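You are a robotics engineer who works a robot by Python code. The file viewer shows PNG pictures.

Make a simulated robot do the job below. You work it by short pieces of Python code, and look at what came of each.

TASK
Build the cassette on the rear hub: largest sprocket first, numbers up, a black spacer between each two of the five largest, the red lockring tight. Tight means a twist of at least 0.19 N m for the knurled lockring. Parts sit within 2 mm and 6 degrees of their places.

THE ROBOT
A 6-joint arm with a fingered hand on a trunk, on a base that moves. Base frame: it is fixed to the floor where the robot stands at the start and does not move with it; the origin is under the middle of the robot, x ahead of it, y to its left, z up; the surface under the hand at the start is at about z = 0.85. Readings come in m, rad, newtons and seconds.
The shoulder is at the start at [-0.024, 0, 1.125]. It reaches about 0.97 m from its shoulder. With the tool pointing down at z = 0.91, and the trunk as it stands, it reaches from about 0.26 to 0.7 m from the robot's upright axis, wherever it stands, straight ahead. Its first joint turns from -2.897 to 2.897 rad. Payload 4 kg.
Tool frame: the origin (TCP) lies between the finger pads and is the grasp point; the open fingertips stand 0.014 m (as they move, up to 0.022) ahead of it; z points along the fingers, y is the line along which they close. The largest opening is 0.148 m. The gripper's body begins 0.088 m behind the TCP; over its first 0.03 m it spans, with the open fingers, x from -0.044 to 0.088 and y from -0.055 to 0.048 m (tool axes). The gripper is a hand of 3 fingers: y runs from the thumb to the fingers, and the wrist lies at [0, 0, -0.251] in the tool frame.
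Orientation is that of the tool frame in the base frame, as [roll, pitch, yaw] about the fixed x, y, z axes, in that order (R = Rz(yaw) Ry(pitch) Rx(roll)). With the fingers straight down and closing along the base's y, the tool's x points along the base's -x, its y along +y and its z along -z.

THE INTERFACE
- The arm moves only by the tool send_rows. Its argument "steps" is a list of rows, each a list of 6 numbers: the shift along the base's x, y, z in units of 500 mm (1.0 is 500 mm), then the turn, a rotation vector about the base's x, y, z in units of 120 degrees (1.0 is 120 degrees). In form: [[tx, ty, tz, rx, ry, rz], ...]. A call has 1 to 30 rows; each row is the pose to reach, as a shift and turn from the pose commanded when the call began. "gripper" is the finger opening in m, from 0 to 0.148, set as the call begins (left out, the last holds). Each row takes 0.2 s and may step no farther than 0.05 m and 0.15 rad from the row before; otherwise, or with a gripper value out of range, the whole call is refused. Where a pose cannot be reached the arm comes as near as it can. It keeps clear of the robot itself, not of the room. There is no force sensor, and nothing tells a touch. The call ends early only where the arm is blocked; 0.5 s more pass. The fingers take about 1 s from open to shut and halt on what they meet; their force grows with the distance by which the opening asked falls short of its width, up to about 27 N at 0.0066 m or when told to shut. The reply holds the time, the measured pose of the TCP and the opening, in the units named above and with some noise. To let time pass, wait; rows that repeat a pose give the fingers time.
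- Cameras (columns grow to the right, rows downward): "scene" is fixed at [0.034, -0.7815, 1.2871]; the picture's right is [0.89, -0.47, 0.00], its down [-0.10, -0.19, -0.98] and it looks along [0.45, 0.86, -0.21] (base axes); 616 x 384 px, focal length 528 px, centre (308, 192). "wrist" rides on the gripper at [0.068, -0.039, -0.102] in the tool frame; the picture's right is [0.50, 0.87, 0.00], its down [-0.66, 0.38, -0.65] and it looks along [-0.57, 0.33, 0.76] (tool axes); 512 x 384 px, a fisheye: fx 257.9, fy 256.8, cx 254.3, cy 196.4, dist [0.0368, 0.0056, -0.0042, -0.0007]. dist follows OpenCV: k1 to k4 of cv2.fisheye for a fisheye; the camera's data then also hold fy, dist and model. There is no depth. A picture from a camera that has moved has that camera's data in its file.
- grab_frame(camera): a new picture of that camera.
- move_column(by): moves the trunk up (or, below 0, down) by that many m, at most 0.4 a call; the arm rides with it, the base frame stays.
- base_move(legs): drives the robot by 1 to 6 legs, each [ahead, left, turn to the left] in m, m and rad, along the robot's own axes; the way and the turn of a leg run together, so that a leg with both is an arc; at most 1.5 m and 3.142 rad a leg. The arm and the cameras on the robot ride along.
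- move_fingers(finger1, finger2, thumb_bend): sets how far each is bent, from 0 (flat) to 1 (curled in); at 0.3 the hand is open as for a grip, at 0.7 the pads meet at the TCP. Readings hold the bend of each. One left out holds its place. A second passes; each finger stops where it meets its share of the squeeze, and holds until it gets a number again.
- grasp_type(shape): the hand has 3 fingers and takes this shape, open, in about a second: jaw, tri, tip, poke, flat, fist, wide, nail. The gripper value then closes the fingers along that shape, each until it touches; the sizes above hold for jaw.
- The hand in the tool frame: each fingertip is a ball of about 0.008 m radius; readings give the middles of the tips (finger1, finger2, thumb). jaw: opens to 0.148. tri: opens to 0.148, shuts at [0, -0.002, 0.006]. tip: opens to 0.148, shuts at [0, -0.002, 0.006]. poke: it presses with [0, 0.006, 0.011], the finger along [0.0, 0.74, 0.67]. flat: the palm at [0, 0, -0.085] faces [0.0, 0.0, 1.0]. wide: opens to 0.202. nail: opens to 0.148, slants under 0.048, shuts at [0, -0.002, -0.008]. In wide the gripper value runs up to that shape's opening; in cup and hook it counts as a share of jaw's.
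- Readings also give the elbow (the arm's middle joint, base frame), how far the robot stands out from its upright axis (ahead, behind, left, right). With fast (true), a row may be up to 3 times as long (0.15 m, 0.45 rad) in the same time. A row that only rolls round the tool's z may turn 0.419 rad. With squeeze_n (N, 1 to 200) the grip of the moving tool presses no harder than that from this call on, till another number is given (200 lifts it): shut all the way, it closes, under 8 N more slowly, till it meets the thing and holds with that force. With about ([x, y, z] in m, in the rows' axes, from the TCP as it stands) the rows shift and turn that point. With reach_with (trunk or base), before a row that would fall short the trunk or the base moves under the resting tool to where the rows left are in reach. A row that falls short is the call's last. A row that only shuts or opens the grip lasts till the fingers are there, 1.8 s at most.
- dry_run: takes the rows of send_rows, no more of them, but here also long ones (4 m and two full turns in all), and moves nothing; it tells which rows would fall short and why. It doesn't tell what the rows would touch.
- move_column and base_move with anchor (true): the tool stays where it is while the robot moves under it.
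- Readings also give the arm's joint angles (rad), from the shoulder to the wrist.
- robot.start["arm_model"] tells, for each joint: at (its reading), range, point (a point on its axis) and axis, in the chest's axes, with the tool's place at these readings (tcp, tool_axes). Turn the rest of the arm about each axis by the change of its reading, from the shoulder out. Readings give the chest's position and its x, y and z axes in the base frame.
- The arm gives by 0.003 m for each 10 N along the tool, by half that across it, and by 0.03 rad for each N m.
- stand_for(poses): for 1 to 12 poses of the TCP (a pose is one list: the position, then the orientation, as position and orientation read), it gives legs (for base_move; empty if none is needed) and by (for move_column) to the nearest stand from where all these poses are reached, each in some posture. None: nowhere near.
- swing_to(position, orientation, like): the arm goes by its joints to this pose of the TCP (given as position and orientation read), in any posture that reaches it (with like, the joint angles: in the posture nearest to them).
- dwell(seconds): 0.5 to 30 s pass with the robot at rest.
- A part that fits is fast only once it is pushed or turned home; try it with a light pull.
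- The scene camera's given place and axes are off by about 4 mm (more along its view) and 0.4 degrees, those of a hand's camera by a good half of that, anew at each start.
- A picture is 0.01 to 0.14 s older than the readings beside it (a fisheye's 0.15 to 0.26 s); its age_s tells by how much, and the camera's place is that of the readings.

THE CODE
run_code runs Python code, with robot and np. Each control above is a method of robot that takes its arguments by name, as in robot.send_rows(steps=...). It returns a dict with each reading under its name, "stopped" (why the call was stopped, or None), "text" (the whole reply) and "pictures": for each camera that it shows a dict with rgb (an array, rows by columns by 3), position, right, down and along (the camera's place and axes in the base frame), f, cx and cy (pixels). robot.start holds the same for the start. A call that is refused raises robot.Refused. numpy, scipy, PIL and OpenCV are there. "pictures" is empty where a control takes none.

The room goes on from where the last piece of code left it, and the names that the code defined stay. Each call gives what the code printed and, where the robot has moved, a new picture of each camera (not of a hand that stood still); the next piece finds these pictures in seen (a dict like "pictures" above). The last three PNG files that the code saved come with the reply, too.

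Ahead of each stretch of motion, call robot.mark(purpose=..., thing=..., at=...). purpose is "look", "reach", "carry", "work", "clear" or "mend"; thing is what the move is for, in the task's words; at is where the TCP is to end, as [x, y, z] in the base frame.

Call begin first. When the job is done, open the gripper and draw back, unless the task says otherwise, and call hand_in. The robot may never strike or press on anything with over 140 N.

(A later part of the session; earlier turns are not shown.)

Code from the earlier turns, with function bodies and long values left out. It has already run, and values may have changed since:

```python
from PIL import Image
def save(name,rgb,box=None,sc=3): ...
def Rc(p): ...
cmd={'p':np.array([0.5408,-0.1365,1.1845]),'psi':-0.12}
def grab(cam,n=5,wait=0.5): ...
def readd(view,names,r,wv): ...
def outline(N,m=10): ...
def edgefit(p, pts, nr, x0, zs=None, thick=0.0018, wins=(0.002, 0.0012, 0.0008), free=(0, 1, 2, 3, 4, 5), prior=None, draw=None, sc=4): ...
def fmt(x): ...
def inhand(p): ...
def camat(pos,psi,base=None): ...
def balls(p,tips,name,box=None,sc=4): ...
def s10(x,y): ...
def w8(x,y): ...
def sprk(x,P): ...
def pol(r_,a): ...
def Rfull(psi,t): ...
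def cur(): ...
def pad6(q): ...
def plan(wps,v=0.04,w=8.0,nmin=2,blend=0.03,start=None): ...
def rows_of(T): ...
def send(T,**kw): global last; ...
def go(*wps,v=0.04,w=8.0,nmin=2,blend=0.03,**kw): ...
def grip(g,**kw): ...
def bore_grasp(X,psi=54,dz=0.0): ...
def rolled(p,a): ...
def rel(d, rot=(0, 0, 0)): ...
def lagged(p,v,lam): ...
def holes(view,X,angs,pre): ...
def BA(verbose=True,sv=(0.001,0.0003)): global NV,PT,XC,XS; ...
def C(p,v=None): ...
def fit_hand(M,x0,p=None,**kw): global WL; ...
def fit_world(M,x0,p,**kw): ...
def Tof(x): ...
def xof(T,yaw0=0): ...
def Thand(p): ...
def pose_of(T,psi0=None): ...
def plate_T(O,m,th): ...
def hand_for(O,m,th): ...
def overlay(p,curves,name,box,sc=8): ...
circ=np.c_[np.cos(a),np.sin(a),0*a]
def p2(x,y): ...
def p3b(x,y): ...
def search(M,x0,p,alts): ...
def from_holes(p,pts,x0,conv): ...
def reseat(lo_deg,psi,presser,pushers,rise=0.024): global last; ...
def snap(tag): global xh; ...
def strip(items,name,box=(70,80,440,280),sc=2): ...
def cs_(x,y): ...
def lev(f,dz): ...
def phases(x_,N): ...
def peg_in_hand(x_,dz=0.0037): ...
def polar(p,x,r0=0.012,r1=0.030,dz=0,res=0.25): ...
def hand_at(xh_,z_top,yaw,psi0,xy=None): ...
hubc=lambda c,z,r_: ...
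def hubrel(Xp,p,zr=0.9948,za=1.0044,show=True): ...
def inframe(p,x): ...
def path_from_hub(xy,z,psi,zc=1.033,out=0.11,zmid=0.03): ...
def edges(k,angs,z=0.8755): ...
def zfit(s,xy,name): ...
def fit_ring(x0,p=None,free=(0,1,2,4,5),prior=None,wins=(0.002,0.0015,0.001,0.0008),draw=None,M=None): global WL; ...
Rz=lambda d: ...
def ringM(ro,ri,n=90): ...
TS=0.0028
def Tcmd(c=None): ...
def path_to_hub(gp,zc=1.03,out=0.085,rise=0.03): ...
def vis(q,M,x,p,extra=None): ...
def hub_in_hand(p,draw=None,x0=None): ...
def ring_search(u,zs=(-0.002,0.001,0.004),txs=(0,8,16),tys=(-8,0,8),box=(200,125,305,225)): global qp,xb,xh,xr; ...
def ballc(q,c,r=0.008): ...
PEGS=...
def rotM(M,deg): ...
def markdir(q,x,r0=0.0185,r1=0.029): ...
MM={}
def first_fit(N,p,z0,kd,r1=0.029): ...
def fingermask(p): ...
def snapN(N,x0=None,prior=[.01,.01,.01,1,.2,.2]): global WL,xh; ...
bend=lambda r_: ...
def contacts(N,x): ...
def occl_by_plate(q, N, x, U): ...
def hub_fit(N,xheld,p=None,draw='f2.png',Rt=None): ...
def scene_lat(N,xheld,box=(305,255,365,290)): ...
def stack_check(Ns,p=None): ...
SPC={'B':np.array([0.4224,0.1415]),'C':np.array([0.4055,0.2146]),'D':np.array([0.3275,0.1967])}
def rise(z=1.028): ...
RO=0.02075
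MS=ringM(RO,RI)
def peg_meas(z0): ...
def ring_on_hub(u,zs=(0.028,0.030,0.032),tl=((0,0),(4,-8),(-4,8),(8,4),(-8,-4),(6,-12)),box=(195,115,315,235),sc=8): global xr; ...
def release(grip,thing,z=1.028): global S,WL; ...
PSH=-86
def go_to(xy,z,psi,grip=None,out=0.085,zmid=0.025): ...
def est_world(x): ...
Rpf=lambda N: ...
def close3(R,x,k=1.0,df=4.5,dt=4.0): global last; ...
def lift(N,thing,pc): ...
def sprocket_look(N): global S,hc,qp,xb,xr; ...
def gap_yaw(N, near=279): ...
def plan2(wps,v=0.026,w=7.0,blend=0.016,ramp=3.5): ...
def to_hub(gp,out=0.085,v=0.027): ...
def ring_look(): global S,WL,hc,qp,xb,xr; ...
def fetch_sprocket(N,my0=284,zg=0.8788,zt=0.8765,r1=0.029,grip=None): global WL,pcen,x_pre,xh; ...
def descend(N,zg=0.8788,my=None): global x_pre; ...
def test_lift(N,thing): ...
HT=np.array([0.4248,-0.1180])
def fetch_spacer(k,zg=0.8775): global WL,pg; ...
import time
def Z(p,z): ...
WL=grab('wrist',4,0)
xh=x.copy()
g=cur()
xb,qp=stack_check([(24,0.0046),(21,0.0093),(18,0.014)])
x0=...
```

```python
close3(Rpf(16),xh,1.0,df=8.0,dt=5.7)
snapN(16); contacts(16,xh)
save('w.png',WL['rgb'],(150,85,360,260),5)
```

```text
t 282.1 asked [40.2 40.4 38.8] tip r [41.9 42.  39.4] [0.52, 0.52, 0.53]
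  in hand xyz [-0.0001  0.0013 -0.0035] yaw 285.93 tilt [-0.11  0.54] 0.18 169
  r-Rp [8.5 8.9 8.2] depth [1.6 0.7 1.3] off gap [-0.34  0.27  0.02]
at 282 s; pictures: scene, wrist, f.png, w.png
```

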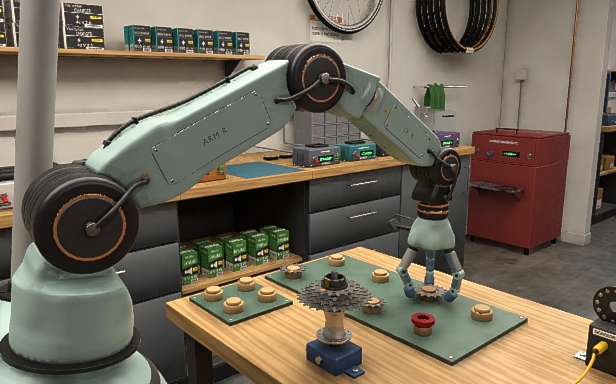

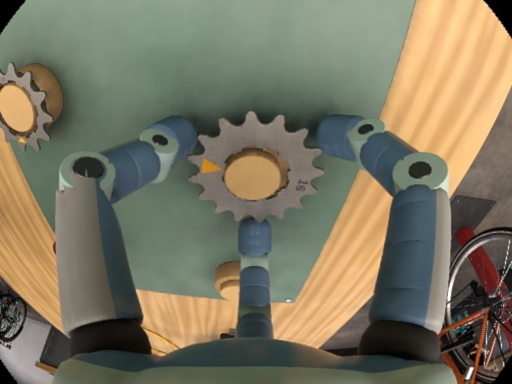

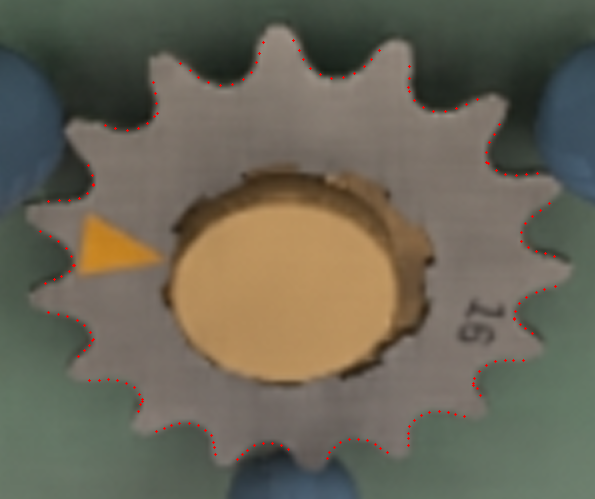

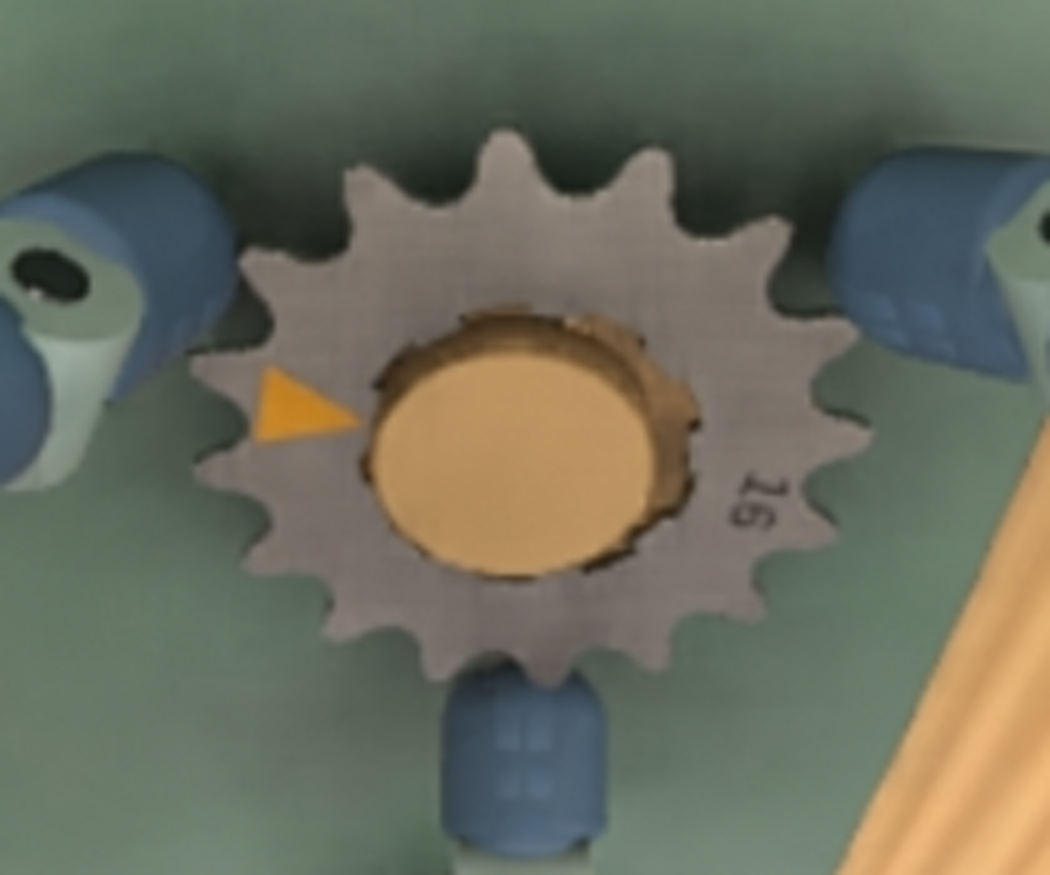

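```python
g=rel([0.0004,-0.0008,0]); robot.mark(purpose='carry',thing='16T sprocket',at=[float(HT[0]),float(HT[1]),1.0])
send([g]+[g+[0,0,z,0,0,0] for z in (0.001,0.0025,0.0045,0.007,0.008,0.008,0.008)])
snapN(16); contacts(16,xh)
save('w.png',WL['rgb'],(150,85,360,260),5)
```

```text
t 283.8 n 8 cmd [   0.7124   -0.0067    0.8877 -100.6268    0.        0.    ] | pos [0.7129, -0.0054, 0.8874] psi -100.7 w 0.055 q7 0.321
  tip r [41.9 42.1 38.9] z [6.6 6.5 6. ] [0.52, 0.51, 0.54]
  in hand xyz [-0.0001  0.0024 -0.0043] yaw 285.43 tilt [-1.38  0.68] 0.19 159
  r-Rp [8.1 8.5 8.7] depth [ 0.5 -0.5  0.9] off gap [-0.26  0.23  0.04]
at 284 s; pictures: scene, wrist, f.png, w.png
```

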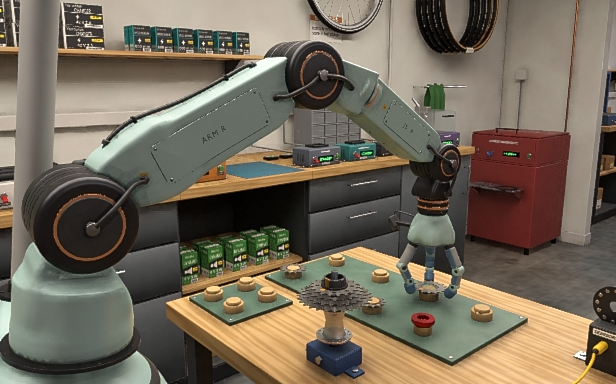

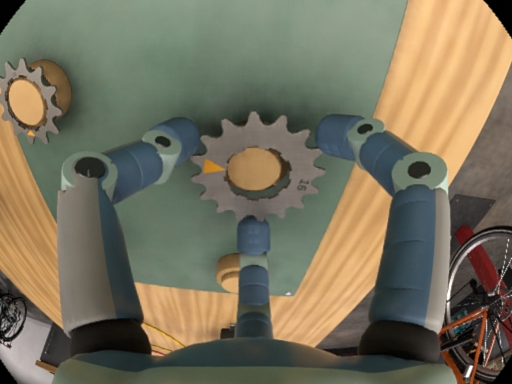

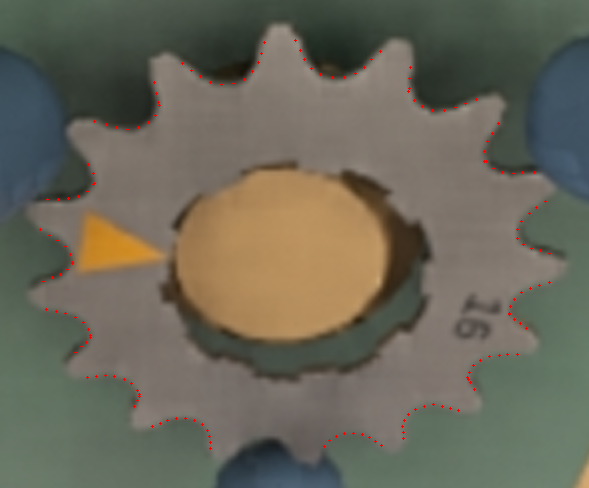

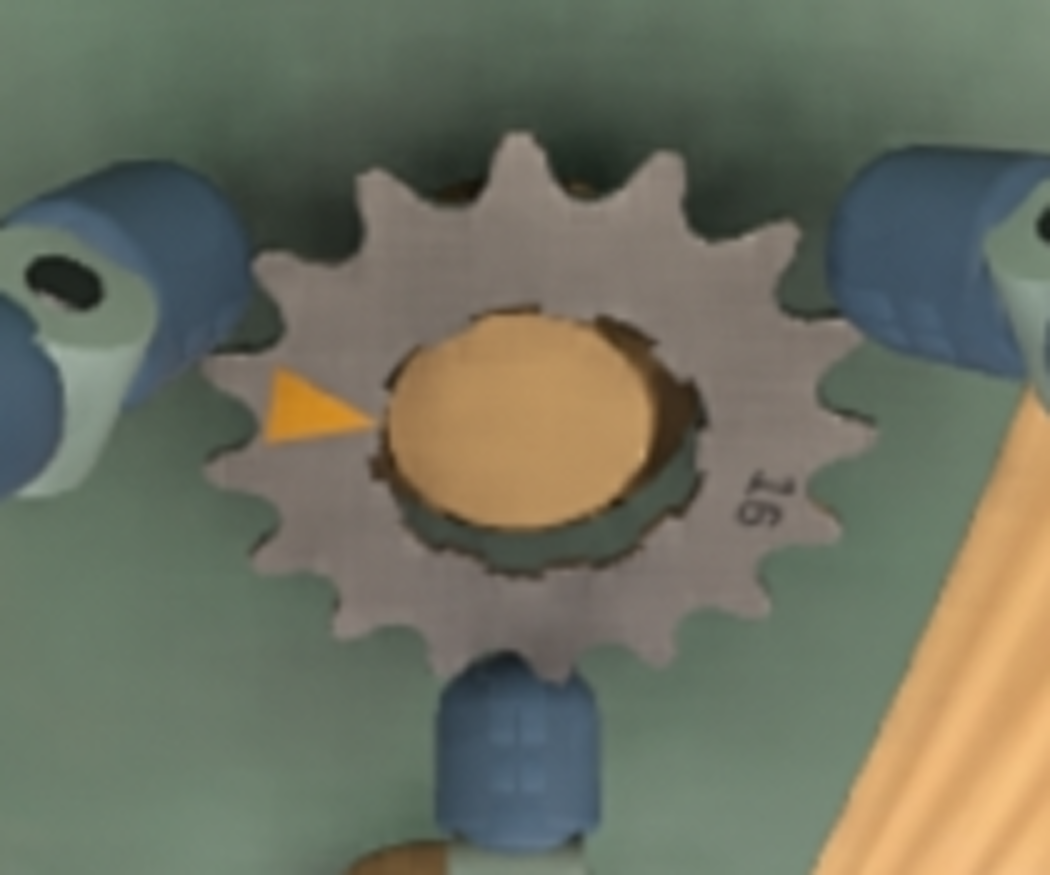

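```python
x1=xh.copy(); time.sleep(1.5); snapN(16); print(((xh-x1)[:3]*1e3).round(2),np.degrees(xh-x1)[3:].round(2))
r=robot.grab_frame(camera='wrist'); print(r['text'][:600])
```

```text
in hand xyz [-0.0001  0.0024 -0.0043] yaw 285.42 tilt [-1.39  0.64] 0.19 161
[ 0.    0.01 -0.03] [-0.01 -0.01 -0.04]
taken
at 284 s; pictures: f.png
```

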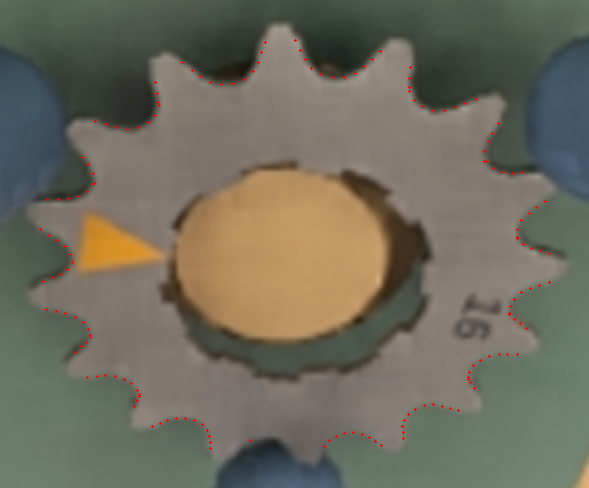

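```python
gp=hand_at(xh+[0,0,0,0,np.radians(0.2),np.radians(-0.45)],0.9935+0.0018+0.0035,192.5,PSH,HT); print(gp)
robot.mark(purpose='carry',thing='16T sprocket',at=[float(v) for v in gp[:3]])
to_hub(gp,out=0.10,v=0.025)
sprocket_look(16)
```

```text
[  0.42229577  -0.11793277   1.00307179 -92.92025031  -0.24863926
  -1.17530601]
[[   0.7124   -0.0067    0.8905 -100.6268]
 [   0.7124   -0.0067    0.8987 -100.6268]
 [   0.7104   -0.0075    0.9122 -100.563 ]
 [   0.697    -0.0126    0.9246 -100.1406]
 [   0.6766   -0.0204    0.9365  -99.4966]
 [   0.4664   -0.101     1.03    -93.6235]
 [   0.4432   -0.1099    1.03    -93.254 ]
 [   0.4258   -0.1166    1.0268  -92.9766]
 [   0.4223   -0.1179    1.0141  -92.9203]
 [   0.4223   -0.1179    1.0058  -92.9203]
 [   0.4223   -0.1179    1.0031  -92.9203]]
t 288.3 n 22 cmd [  0.4223  -0.1179   1.0031 -92.9203  -0.2486  -1.1753] | pos [0.4233, -0.1171, 1.0035] psi -92.85 w 0.055 q7 -0.054
  tip r [41.9 41.6 38.9] z [6.6 7.9 6. ] [0.52, 0.51, 0.54]
  in hand xyz [-0.0007  0.0025 -0.0038] yaw 285.20 tilt [-1.88  0.82] 0.3 159
  r-Rp [7.5 8.5 8.8] depth [0.9 1.2 1.7] off gap [-0.26  0.17  0.09]
  28T xyz [-0.0004  0.0021 -0.0385] yaw -73.02 tilt [-1.47  0.79] 0.29 135 | dz vs cmd 0.76 dxy [-1.07 -1.01]
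  rim [-0.61 -0.28] 0.12 axle [-0.33 -0.2 ] 4.65 0.07
  part-hub [-0.29 -0.3 ] top over rim 5.08 tilt [-0.4   0.03] key off -0.18
at 288 s; pictures: scene, wrist, f.png, s.png, w.png
```

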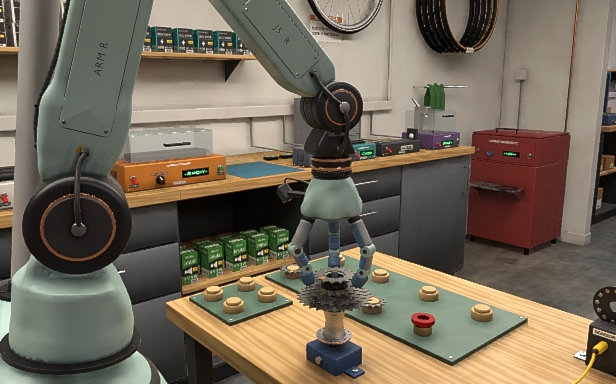

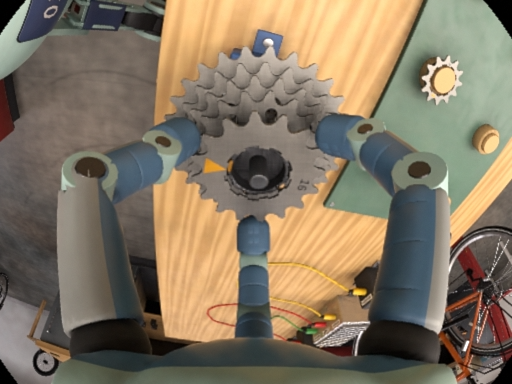

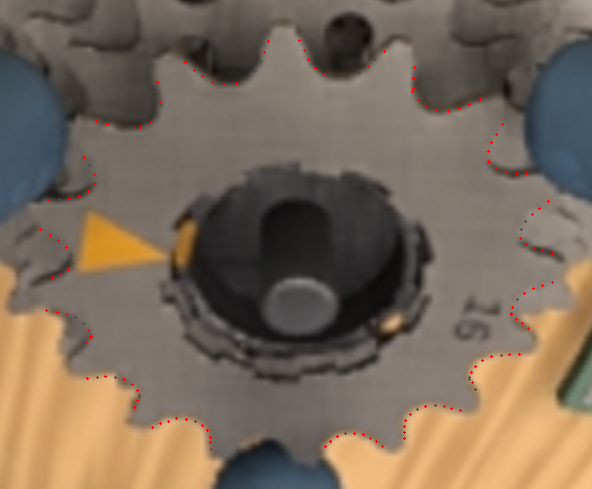

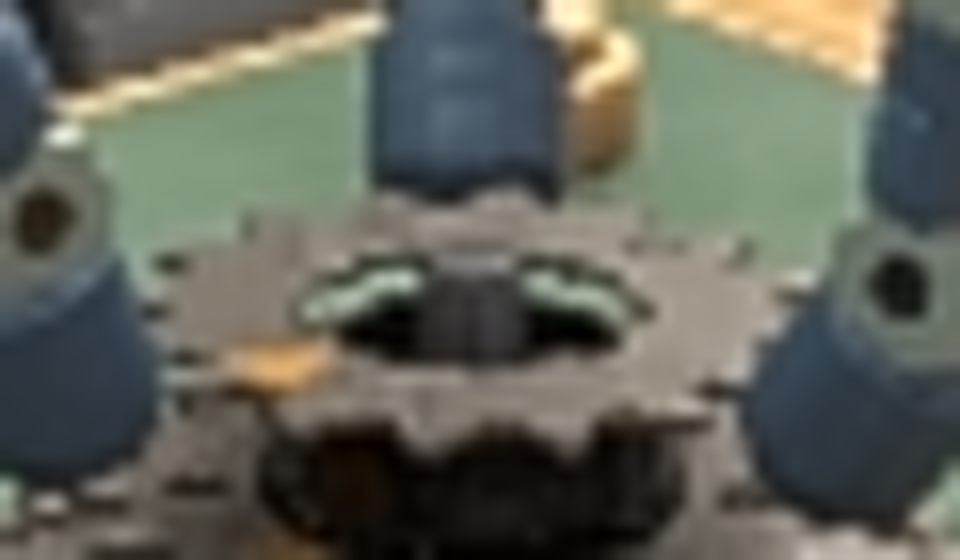

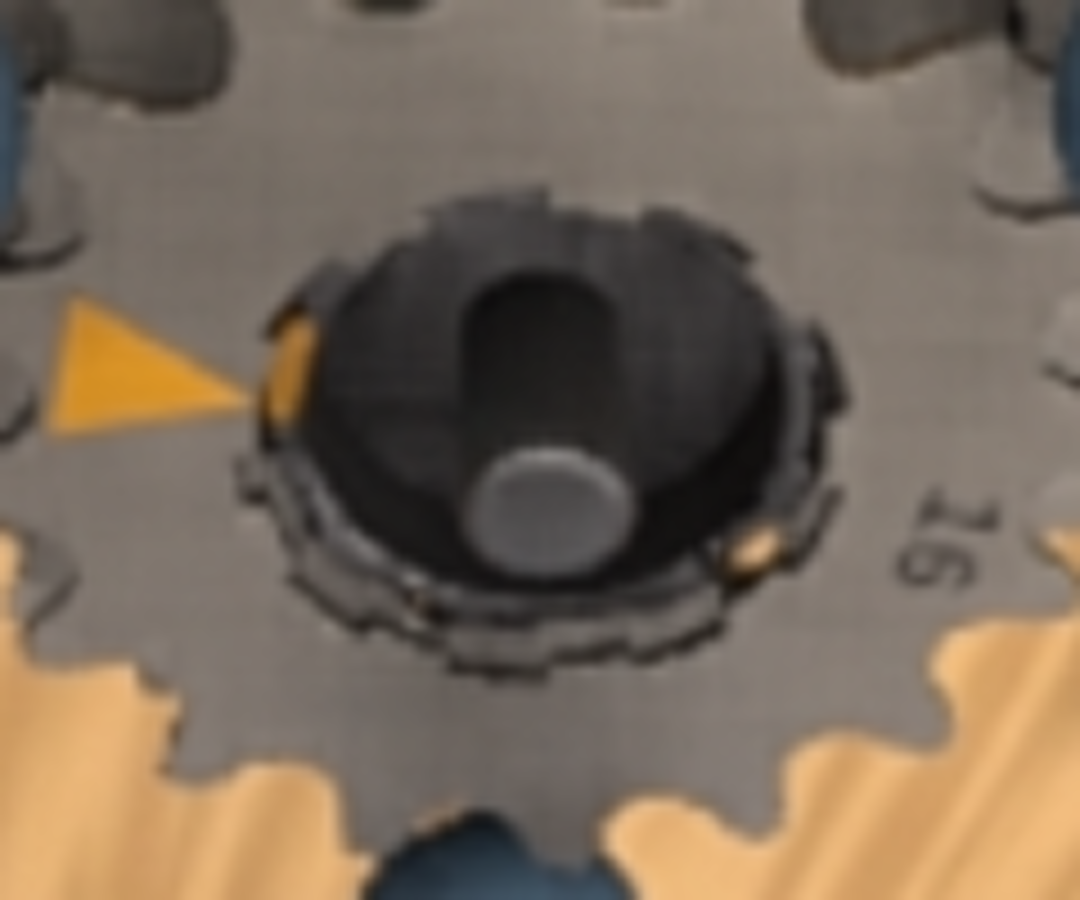

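```python
q=inhand(WL)
M=vis(q,MM[16],x1,WL)
x2,e,n=edgefit(q,*M,x1,wins=(0.0008,0.0006),prior=[.002,.002,.0003,1,.005,.005],draw='f.png',sc=7); print(fmt(x2),e,n)
hub_fit(16,x2,draw=None); hub_fit(16,x1,draw=None);
```

```text
xyz [-0.0004  0.0026 -0.0042] yaw 285.13 tilt [-1.49  0.69] 0.27538930099307085 159
  28T xyz [-0.0005  0.0022 -0.0385] yaw -72.94 tilt [-1.48  0.79] 0.33 136 | dz vs cmd 0.77 dxy [-1.14 -0.99]
  rim [-0.53 -0.3 ] 0.12 axle [-0.26 -0.22] 4.65 0.07
  part-hub [ 0.03 -0.18] top over rim 4.7 tilt [-0.01 -0.1 ] key off -0.33
  28T xyz [-0.0005  0.0022 -0.0385] yaw -72.94 tilt [-1.47  0.87] 0.32 136 | dz vs cmd 0.75 dxy [-1.14 -1.  ]
  rim [-0.55 -0.29] 0.12 axle [-0.31 -0.21] 4.65 0.07
  part-hub [ 0.29 -0.39] top over rim 4.59 tilt [ 0.09 -0.19] key off -0.03
at 288 s; pictures: f.png
```

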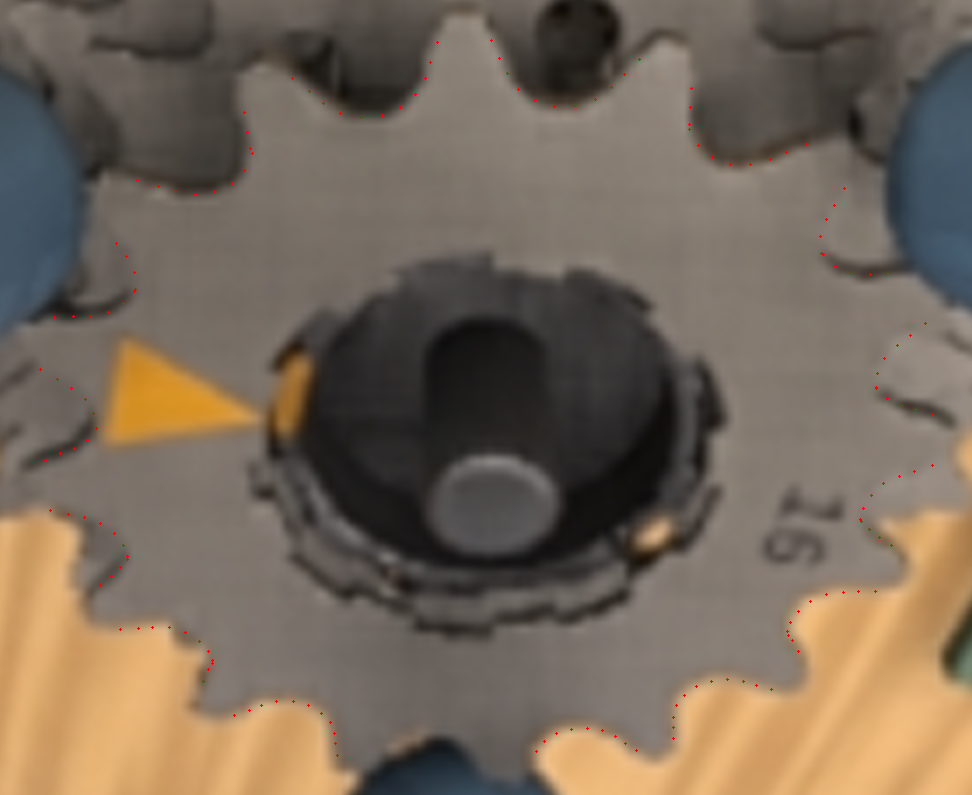

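```python
xh=x2.copy(); xk=x2.copy()
g=cur()
send([g+[0,0,-z,0,0,0] for z in (0.0008,0.0016,0.0024,0.0031,0.0038,0.0045,0.0052,0.0052,0.0052)])
sprocket_look(16)
```

```text
t 290.2 n 9 cmd [  0.4223  -0.1179   0.9979 -92.9203  -0.2486  -1.1753] | pos [0.4228, -0.1175, 0.9981] psi -92.85 w 0.0549 q7 -0.054
  tip r [41.9 41.6 38.9] z [6.6 7.9 6. ] [0.52, 0.51, 0.54]
  in hand xyz [-0.0001  0.0027 -0.0044] yaw 285.15 tilt [-1.03  0.62] 0.21 153
  r-Rp [7.9 7.9 9. ] depth [0.4 1.  0.5] off gap [-0.23  0.18  0.06]
  28T xyz [-0.0004  0.0019 -0.0331] yaw -72.76 tilt [-1.53  0.61] 0.27 154 | dz vs cmd 0.92 dxy [-1.11 -1.31]
  rim [-0.33 -0.38] 0.12 axle [-0.19 -0.33] 4.61 0.09
  part-hub [0.22 0.29] top over rim -0.88 tilt [0.51 0.  ] key off -0.49
at 290 s; pictures: scene, wrist, f.png, s.png, w.png
```

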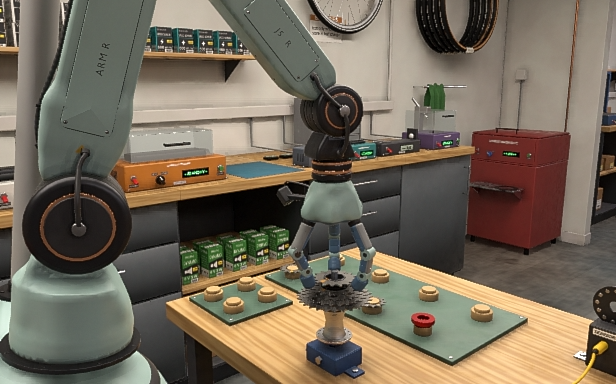

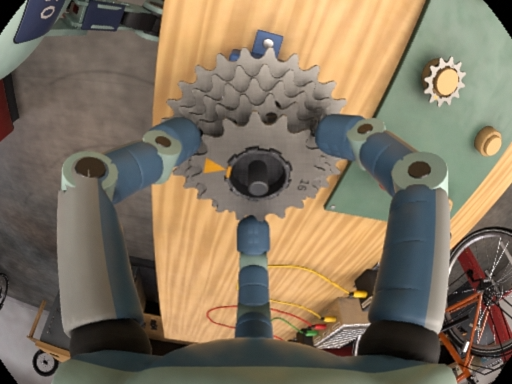

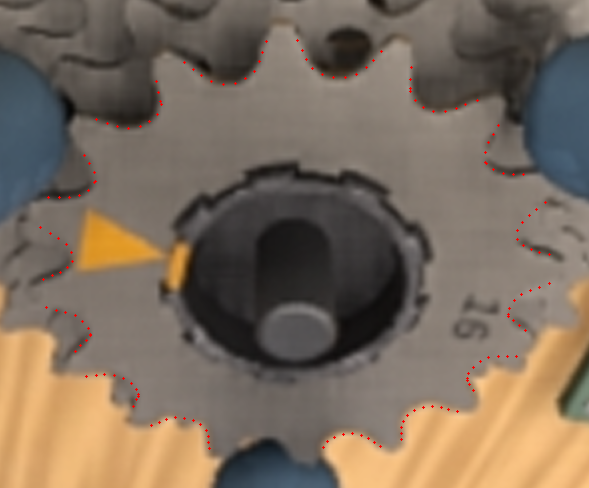

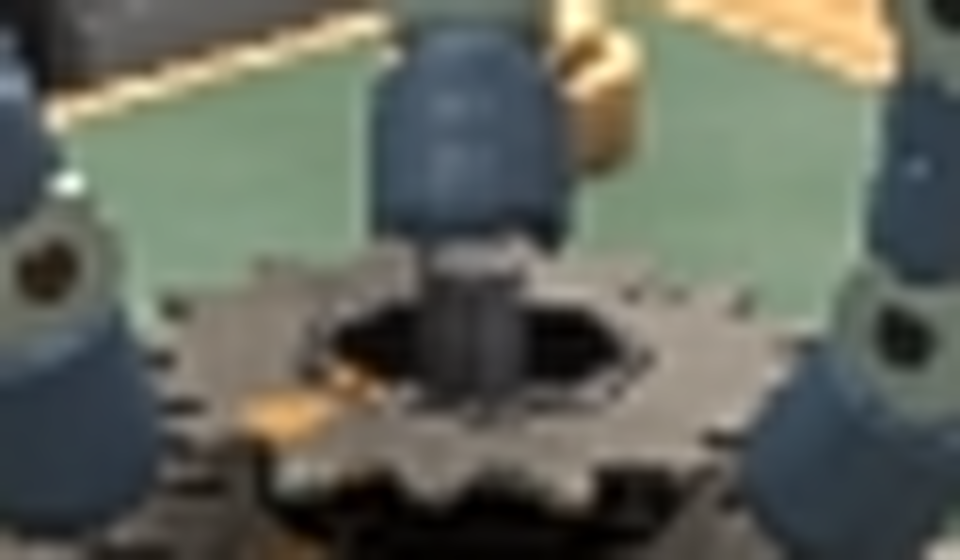

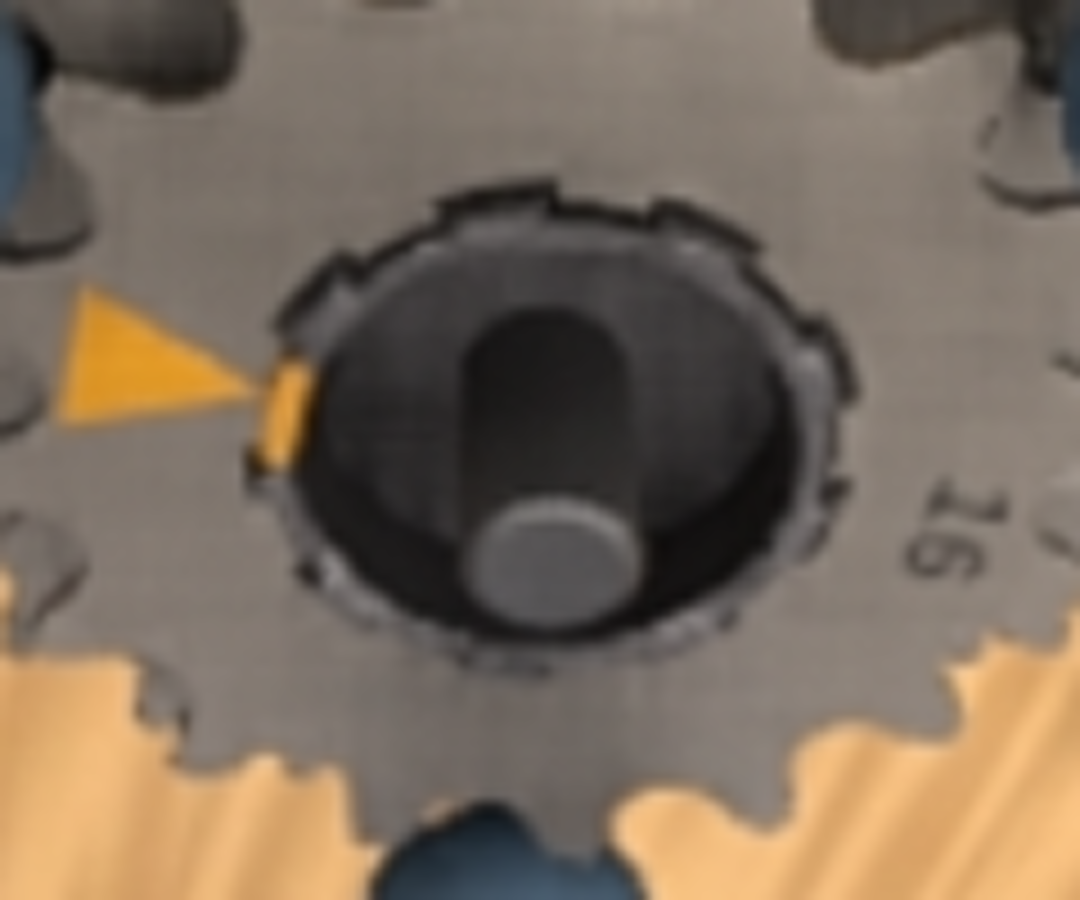

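```python
g=cur()
send([g+[0,0,-z,0,0,0] for z in (0.001,0.002,0.003,0.0038,0.0038)])
release(0.078,'16T sprocket')
xb,qp=stack_check([(21,0.0095),(18,0.0143),(16,0.019)])
```

```text
t 291.3 n 5 cmd [  0.4223  -0.1179   0.9941 -92.9203  -0.2486  -1.1753] | pos [0.4223, -0.1191, 0.995] psi -92.85 w 0.055 q7 -0.054
  tip r [41.9 41.6 38.9] z [6.6 7.9 6. ] [0.52, 0.51, 0.54]
t 293.3 n 5 cmd [  0.4262  -0.1189   1.028  -92.9203   0.       0.    ] | pos [0.4279, -0.1193, 1.0271] psi -92.8 w 0.0781 q7 -0.068
  tip r [47.5 47.7 46.2] z [6.4 6.3 5.4] [0.49, 0.49, 0.49]
  28T xyz [-0.0003 -0.001  -0.0596] yaw -72.76 tilt [-0.35  0.38] 0.27 256
   21 xyz [0.0001 0.0001 0.0097] yaw 285.19 tilt [0.4  0.35] 0.17 213 key 192.27
   18 xyz [-0.0004  0.0002  0.0155] yaw 285.45 tilt [1.1  0.26] 0.27 182 key 192.53
   16 xyz [0.0004 0.0001 0.0191] yaw 285.23 tilt [-0.03 -0.44] 0.15 170 key 192.31
at 293 s; pictures: scene, wrist, w.png, s.png, f.png
```

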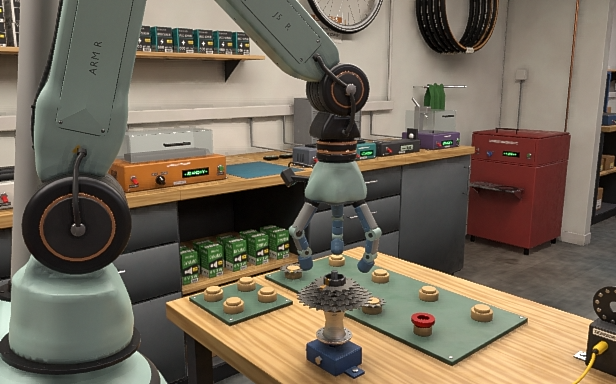

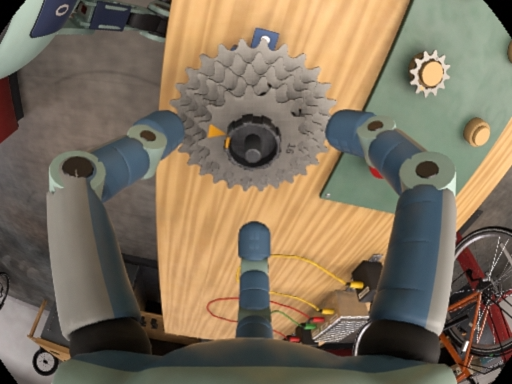

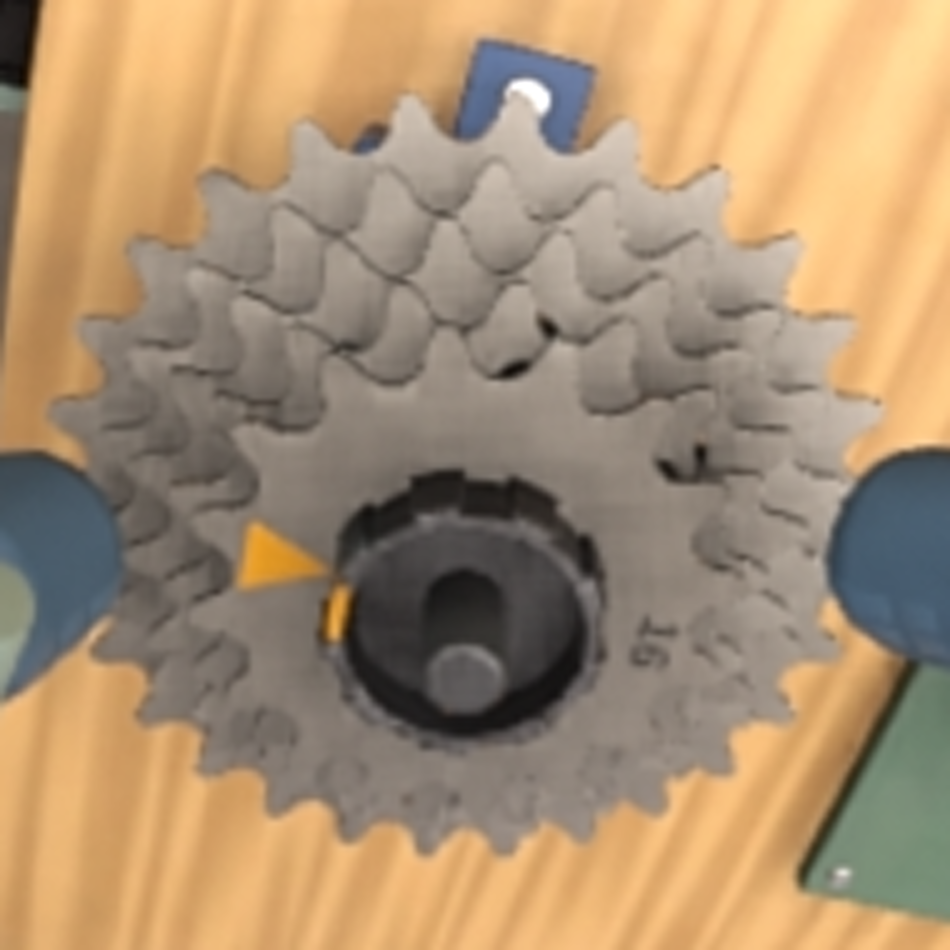

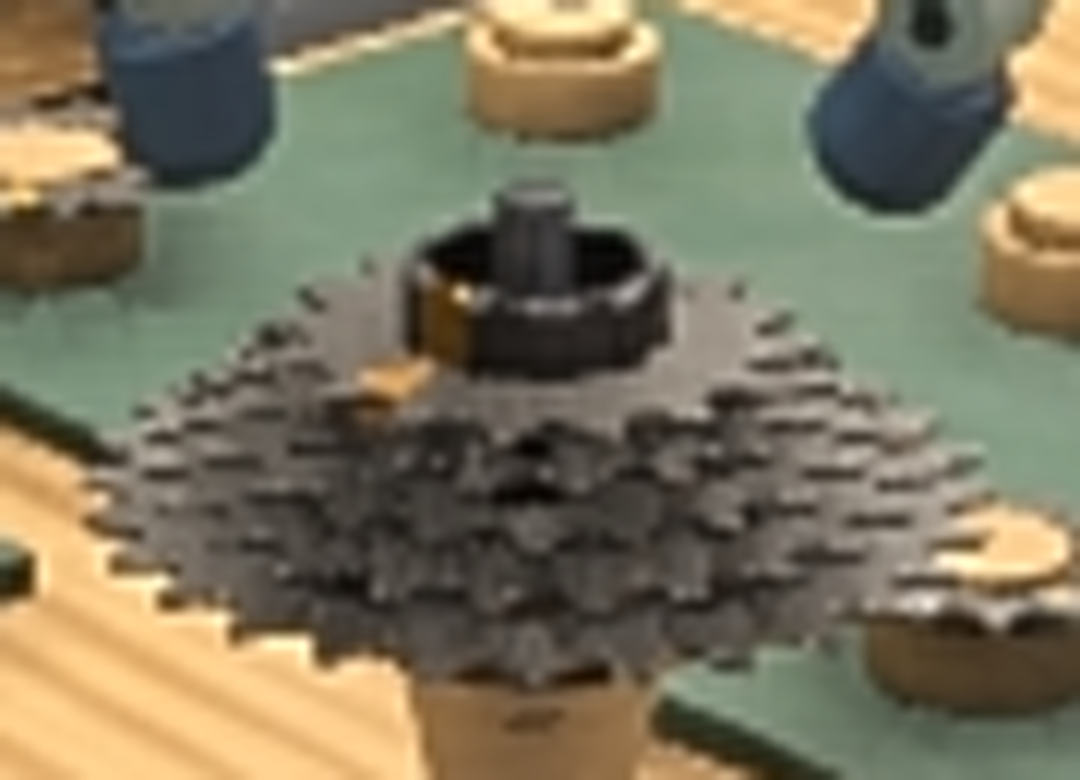

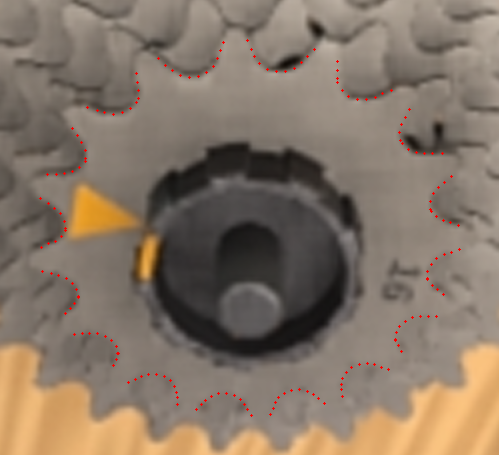

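```python
print(SPC)
N=14; px,py,kd=PEGS[14]
robot.mark(purpose='reach',thing='14T sprocket',at=[px,py,0.883])
go_to((px,py),0.902,kd-284,round((2*Rpf(14)+17)/1000,4),out=0.11)
WL=grab('wrist',4,0); save('w.png',WL['rgb'],(170,80,340,230),6)
pg=peg_meas(-0.022)
```

```text
{'B': array([0.4224, 0.1415]), 'C': array([0.4055, 0.2146]), 'D': array([0.3275, 0.1967])}
t 296.3 n 14 cmd [  0.5245   0.2314   0.902  -49.       0.       0.    ] | pos [0.5264, 0.2312, 0.9029] psi -48.96 w 0.0736 q7 -0.019
  tip r [45.2 44.8 45.5] z [6.2 6.  7. ] [0.5, 0.5, 0.5]
  peg in hand [-1.99  1.54] z -24.06 13.98 0.07
at 296 s; pictures: scene, wrist, w.png
```

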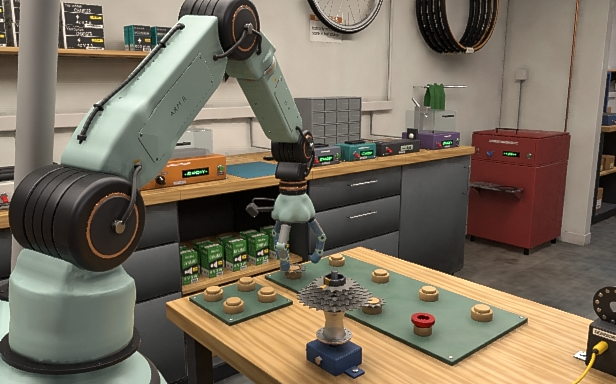

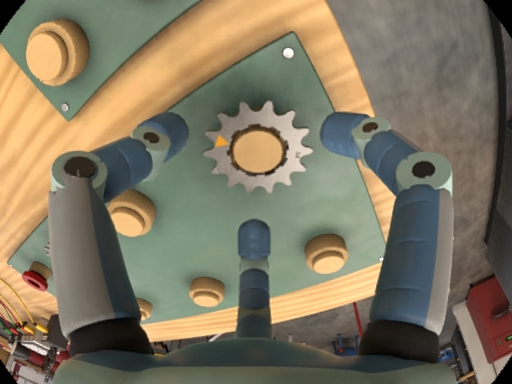

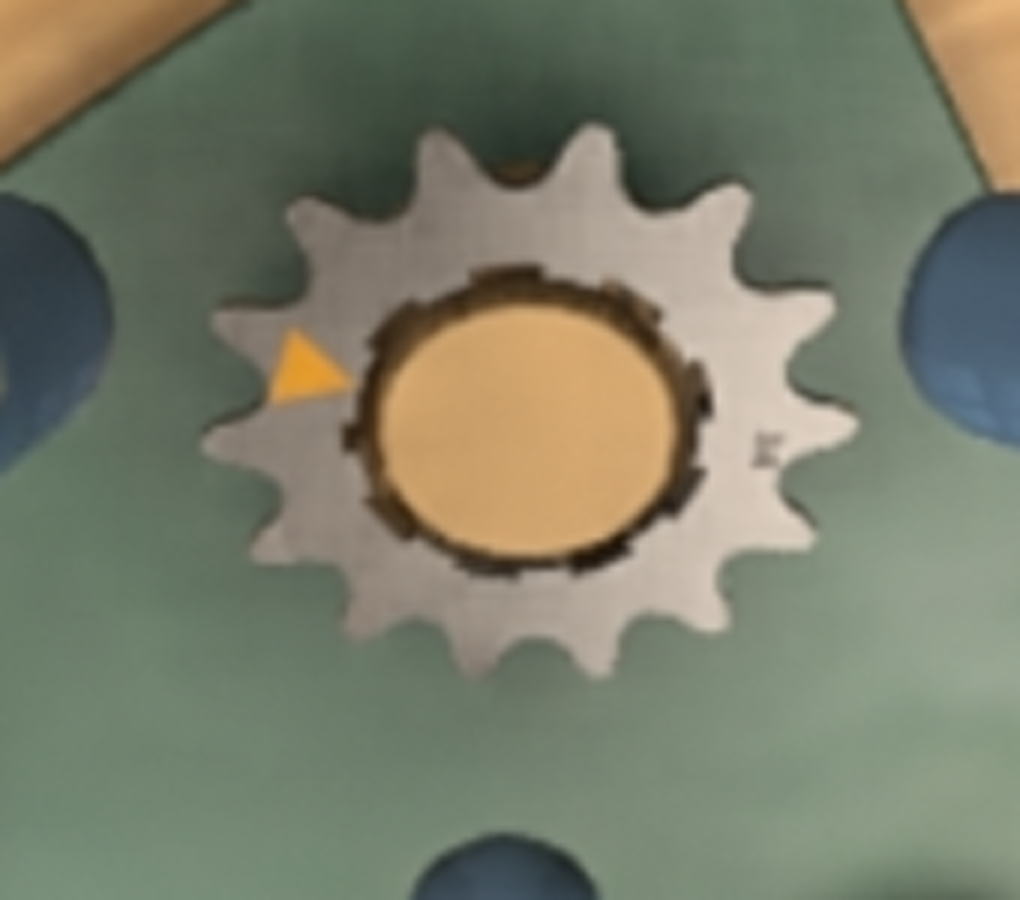

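```python
def first_fit2(N,p,pg,kd,r1,dz=-0.0005):
    q=inhand(p); M=outline(N); best=None
    for k in range(4):
        x0=np.array([pg[0],pg[1],pg[2]+dz,np.radians(360/N*k/4),0,0])
        x,e,n=edgefit(q,*vis(q,M,x0,p),x0,wins=(0.003,0.002,0.0012,0.0008),prior=[.005,.005,.003,1,.02,.02])
        if best is None or e<best[1]: best=(x,e,n)
    x,e,n=best; md=markdir(q,x,r0=0.0172,r1=r1)
    MM[N]=rotM(M,-md); x[3]+=np.radians(md); x[3]=np.radians(kd-cmd['psi'])+(x[3]-np.radians(kd-cmd['psi'])+np.pi)%(2*np.pi)-np.pi
    print(N,fmt(x),round(e,2),n,'mark world',round(np.degrees(x[3])+cmd['psi'],2),'phase',round(md%(360/N),2))
    Image.fromarray(polar(q,x,0.012,0.03)).save('p.png')
    edgefit(q,*vis(q,MM[N],x,p),x,wins=(0.0008,),draw='f.png',sc=7)
    return x
xh=first_fit2(14,WL,pg,kd,0.0235); print(est_world(xh),gap_yaw(14,282))
```

```text
14 xyz [-0.0024  0.0013 -0.0235] yaw 280.86 tilt [-0.02  0.71] 0.15 154 mark world 231.86 phase 17.0
[0.52490418 0.23376465 0.87906049] 286.99608732494244
at 296 s; pictures: p.png, f.png
```

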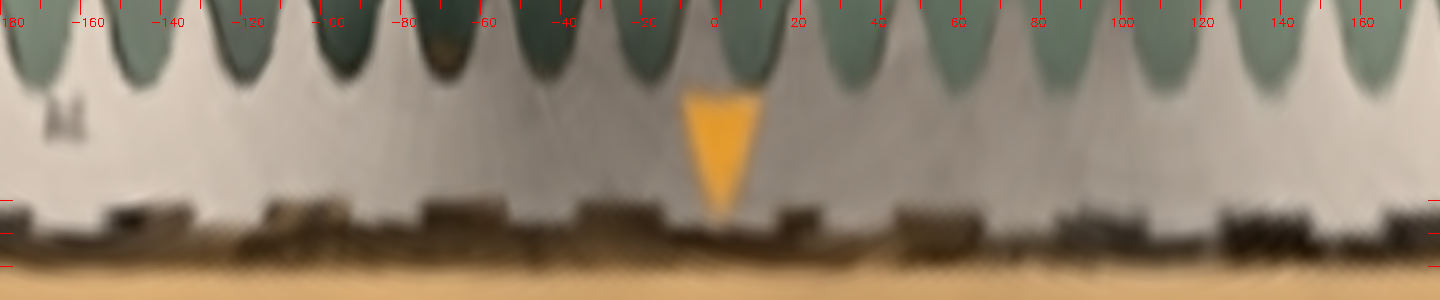

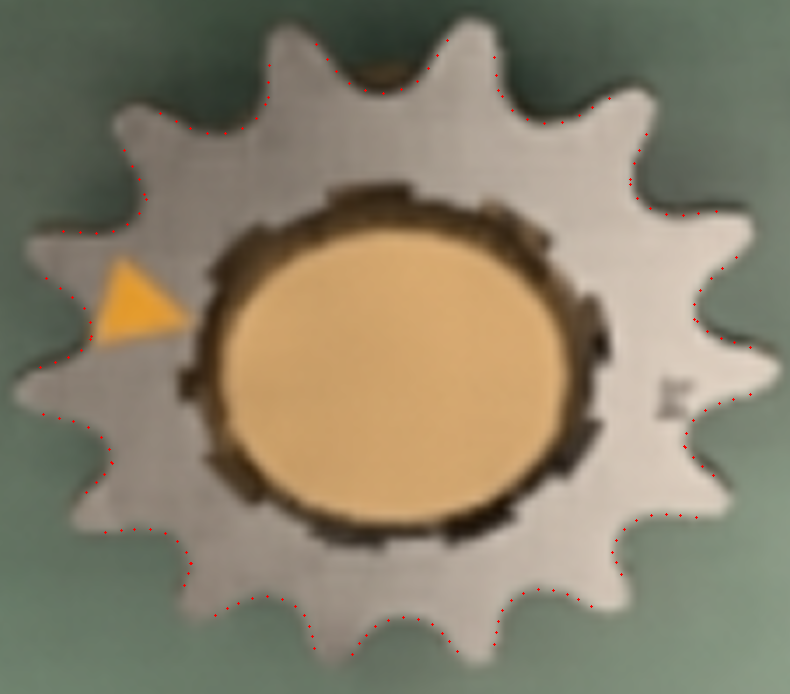

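```python
descend(14,0.8816)
pg=peg_meas(-0.003)
```

```text
t 297.6 n 6 cmd [  0.5249   0.2338   0.8816 -55.1322   0.       0.    ] | pos [0.5254, 0.2323, 0.8821] psi -55.04 w 0.0736 q7 0.094
  tip r [45.2 44.8 45.5] z [6.2 6.  7. ] [0.5, 0.5, 0.5]
  in hand xyz [-0.0001 -0.0003 -0.0025] yaw 287.14 tilt [-0.36  0.67] 0.19 153
  r-Rp [16.7 16.5 16.6] depth [2.2 1.1 3. ] off gap [ 0.31 -0.39 -0.03]
  peg in hand [ 0.15 -0.11] z -2.83 13.98 0.08
at 298 s; pictures: scene, wrist, f.png
```

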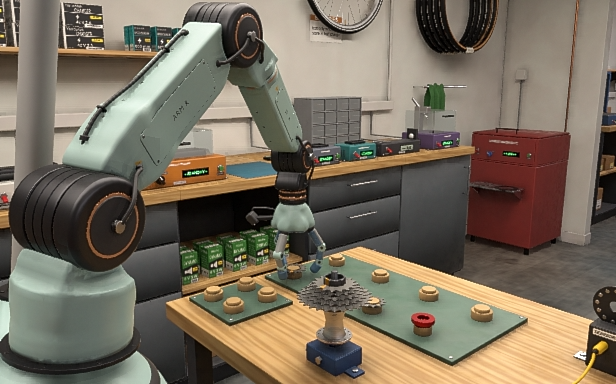

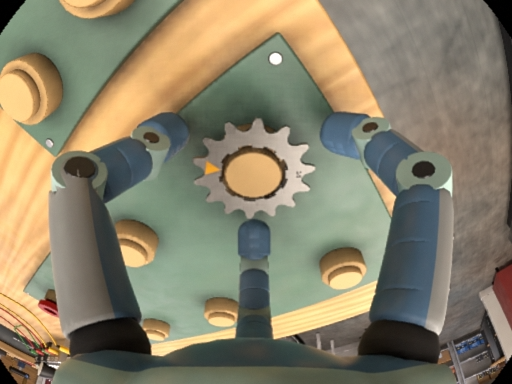

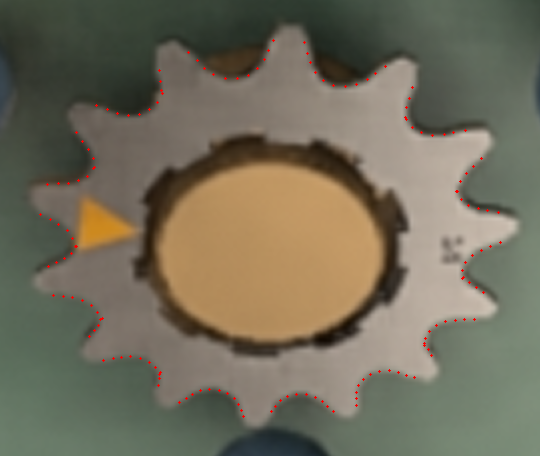

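```python
g=cur()+[0,0,0.0011,0,0,0]
send([g,g])
close3(Rpf(14),xh,1.0,df=7.2,dt=6.6)
snapN(14,xh-[0,0,0.001,0,0,0]); contacts(14,xh); pg=peg_meas(-0.004)
save('w.png',WL['rgb'],(150,85,360,260),5)
```

```text
t 298.1 n 2 cmd [  0.5249   0.2338   0.8827 -55.1322   0.       0.    ] | pos [0.5267, 0.2331, 0.8834] psi -55.04 w 0.0736 q7 0.094
  tip r [45.2 44.8 45.5] z [6.2 6.  7. ] [0.5, 0.5, 0.5]
t 299.4 asked [35.7 35.5 35.4] tip r [36.9 38.1 35.4] [0.54, 0.54, 0.55]
  in hand xyz [ 0.0002  0.0014 -0.003 ] yaw 287.13 tilt [-0.4   0.89] 0.21 151
  r-Rp [7.8 8.7 8.3] depth [ 2.3 -0.3  1.4] off gap [ 0.5 -0.4 -0. ]
  peg in hand [0.39 0.05] z -3.84 13.98 0.09
at 299 s; pictures: scene, wrist, f.png, w.png
```

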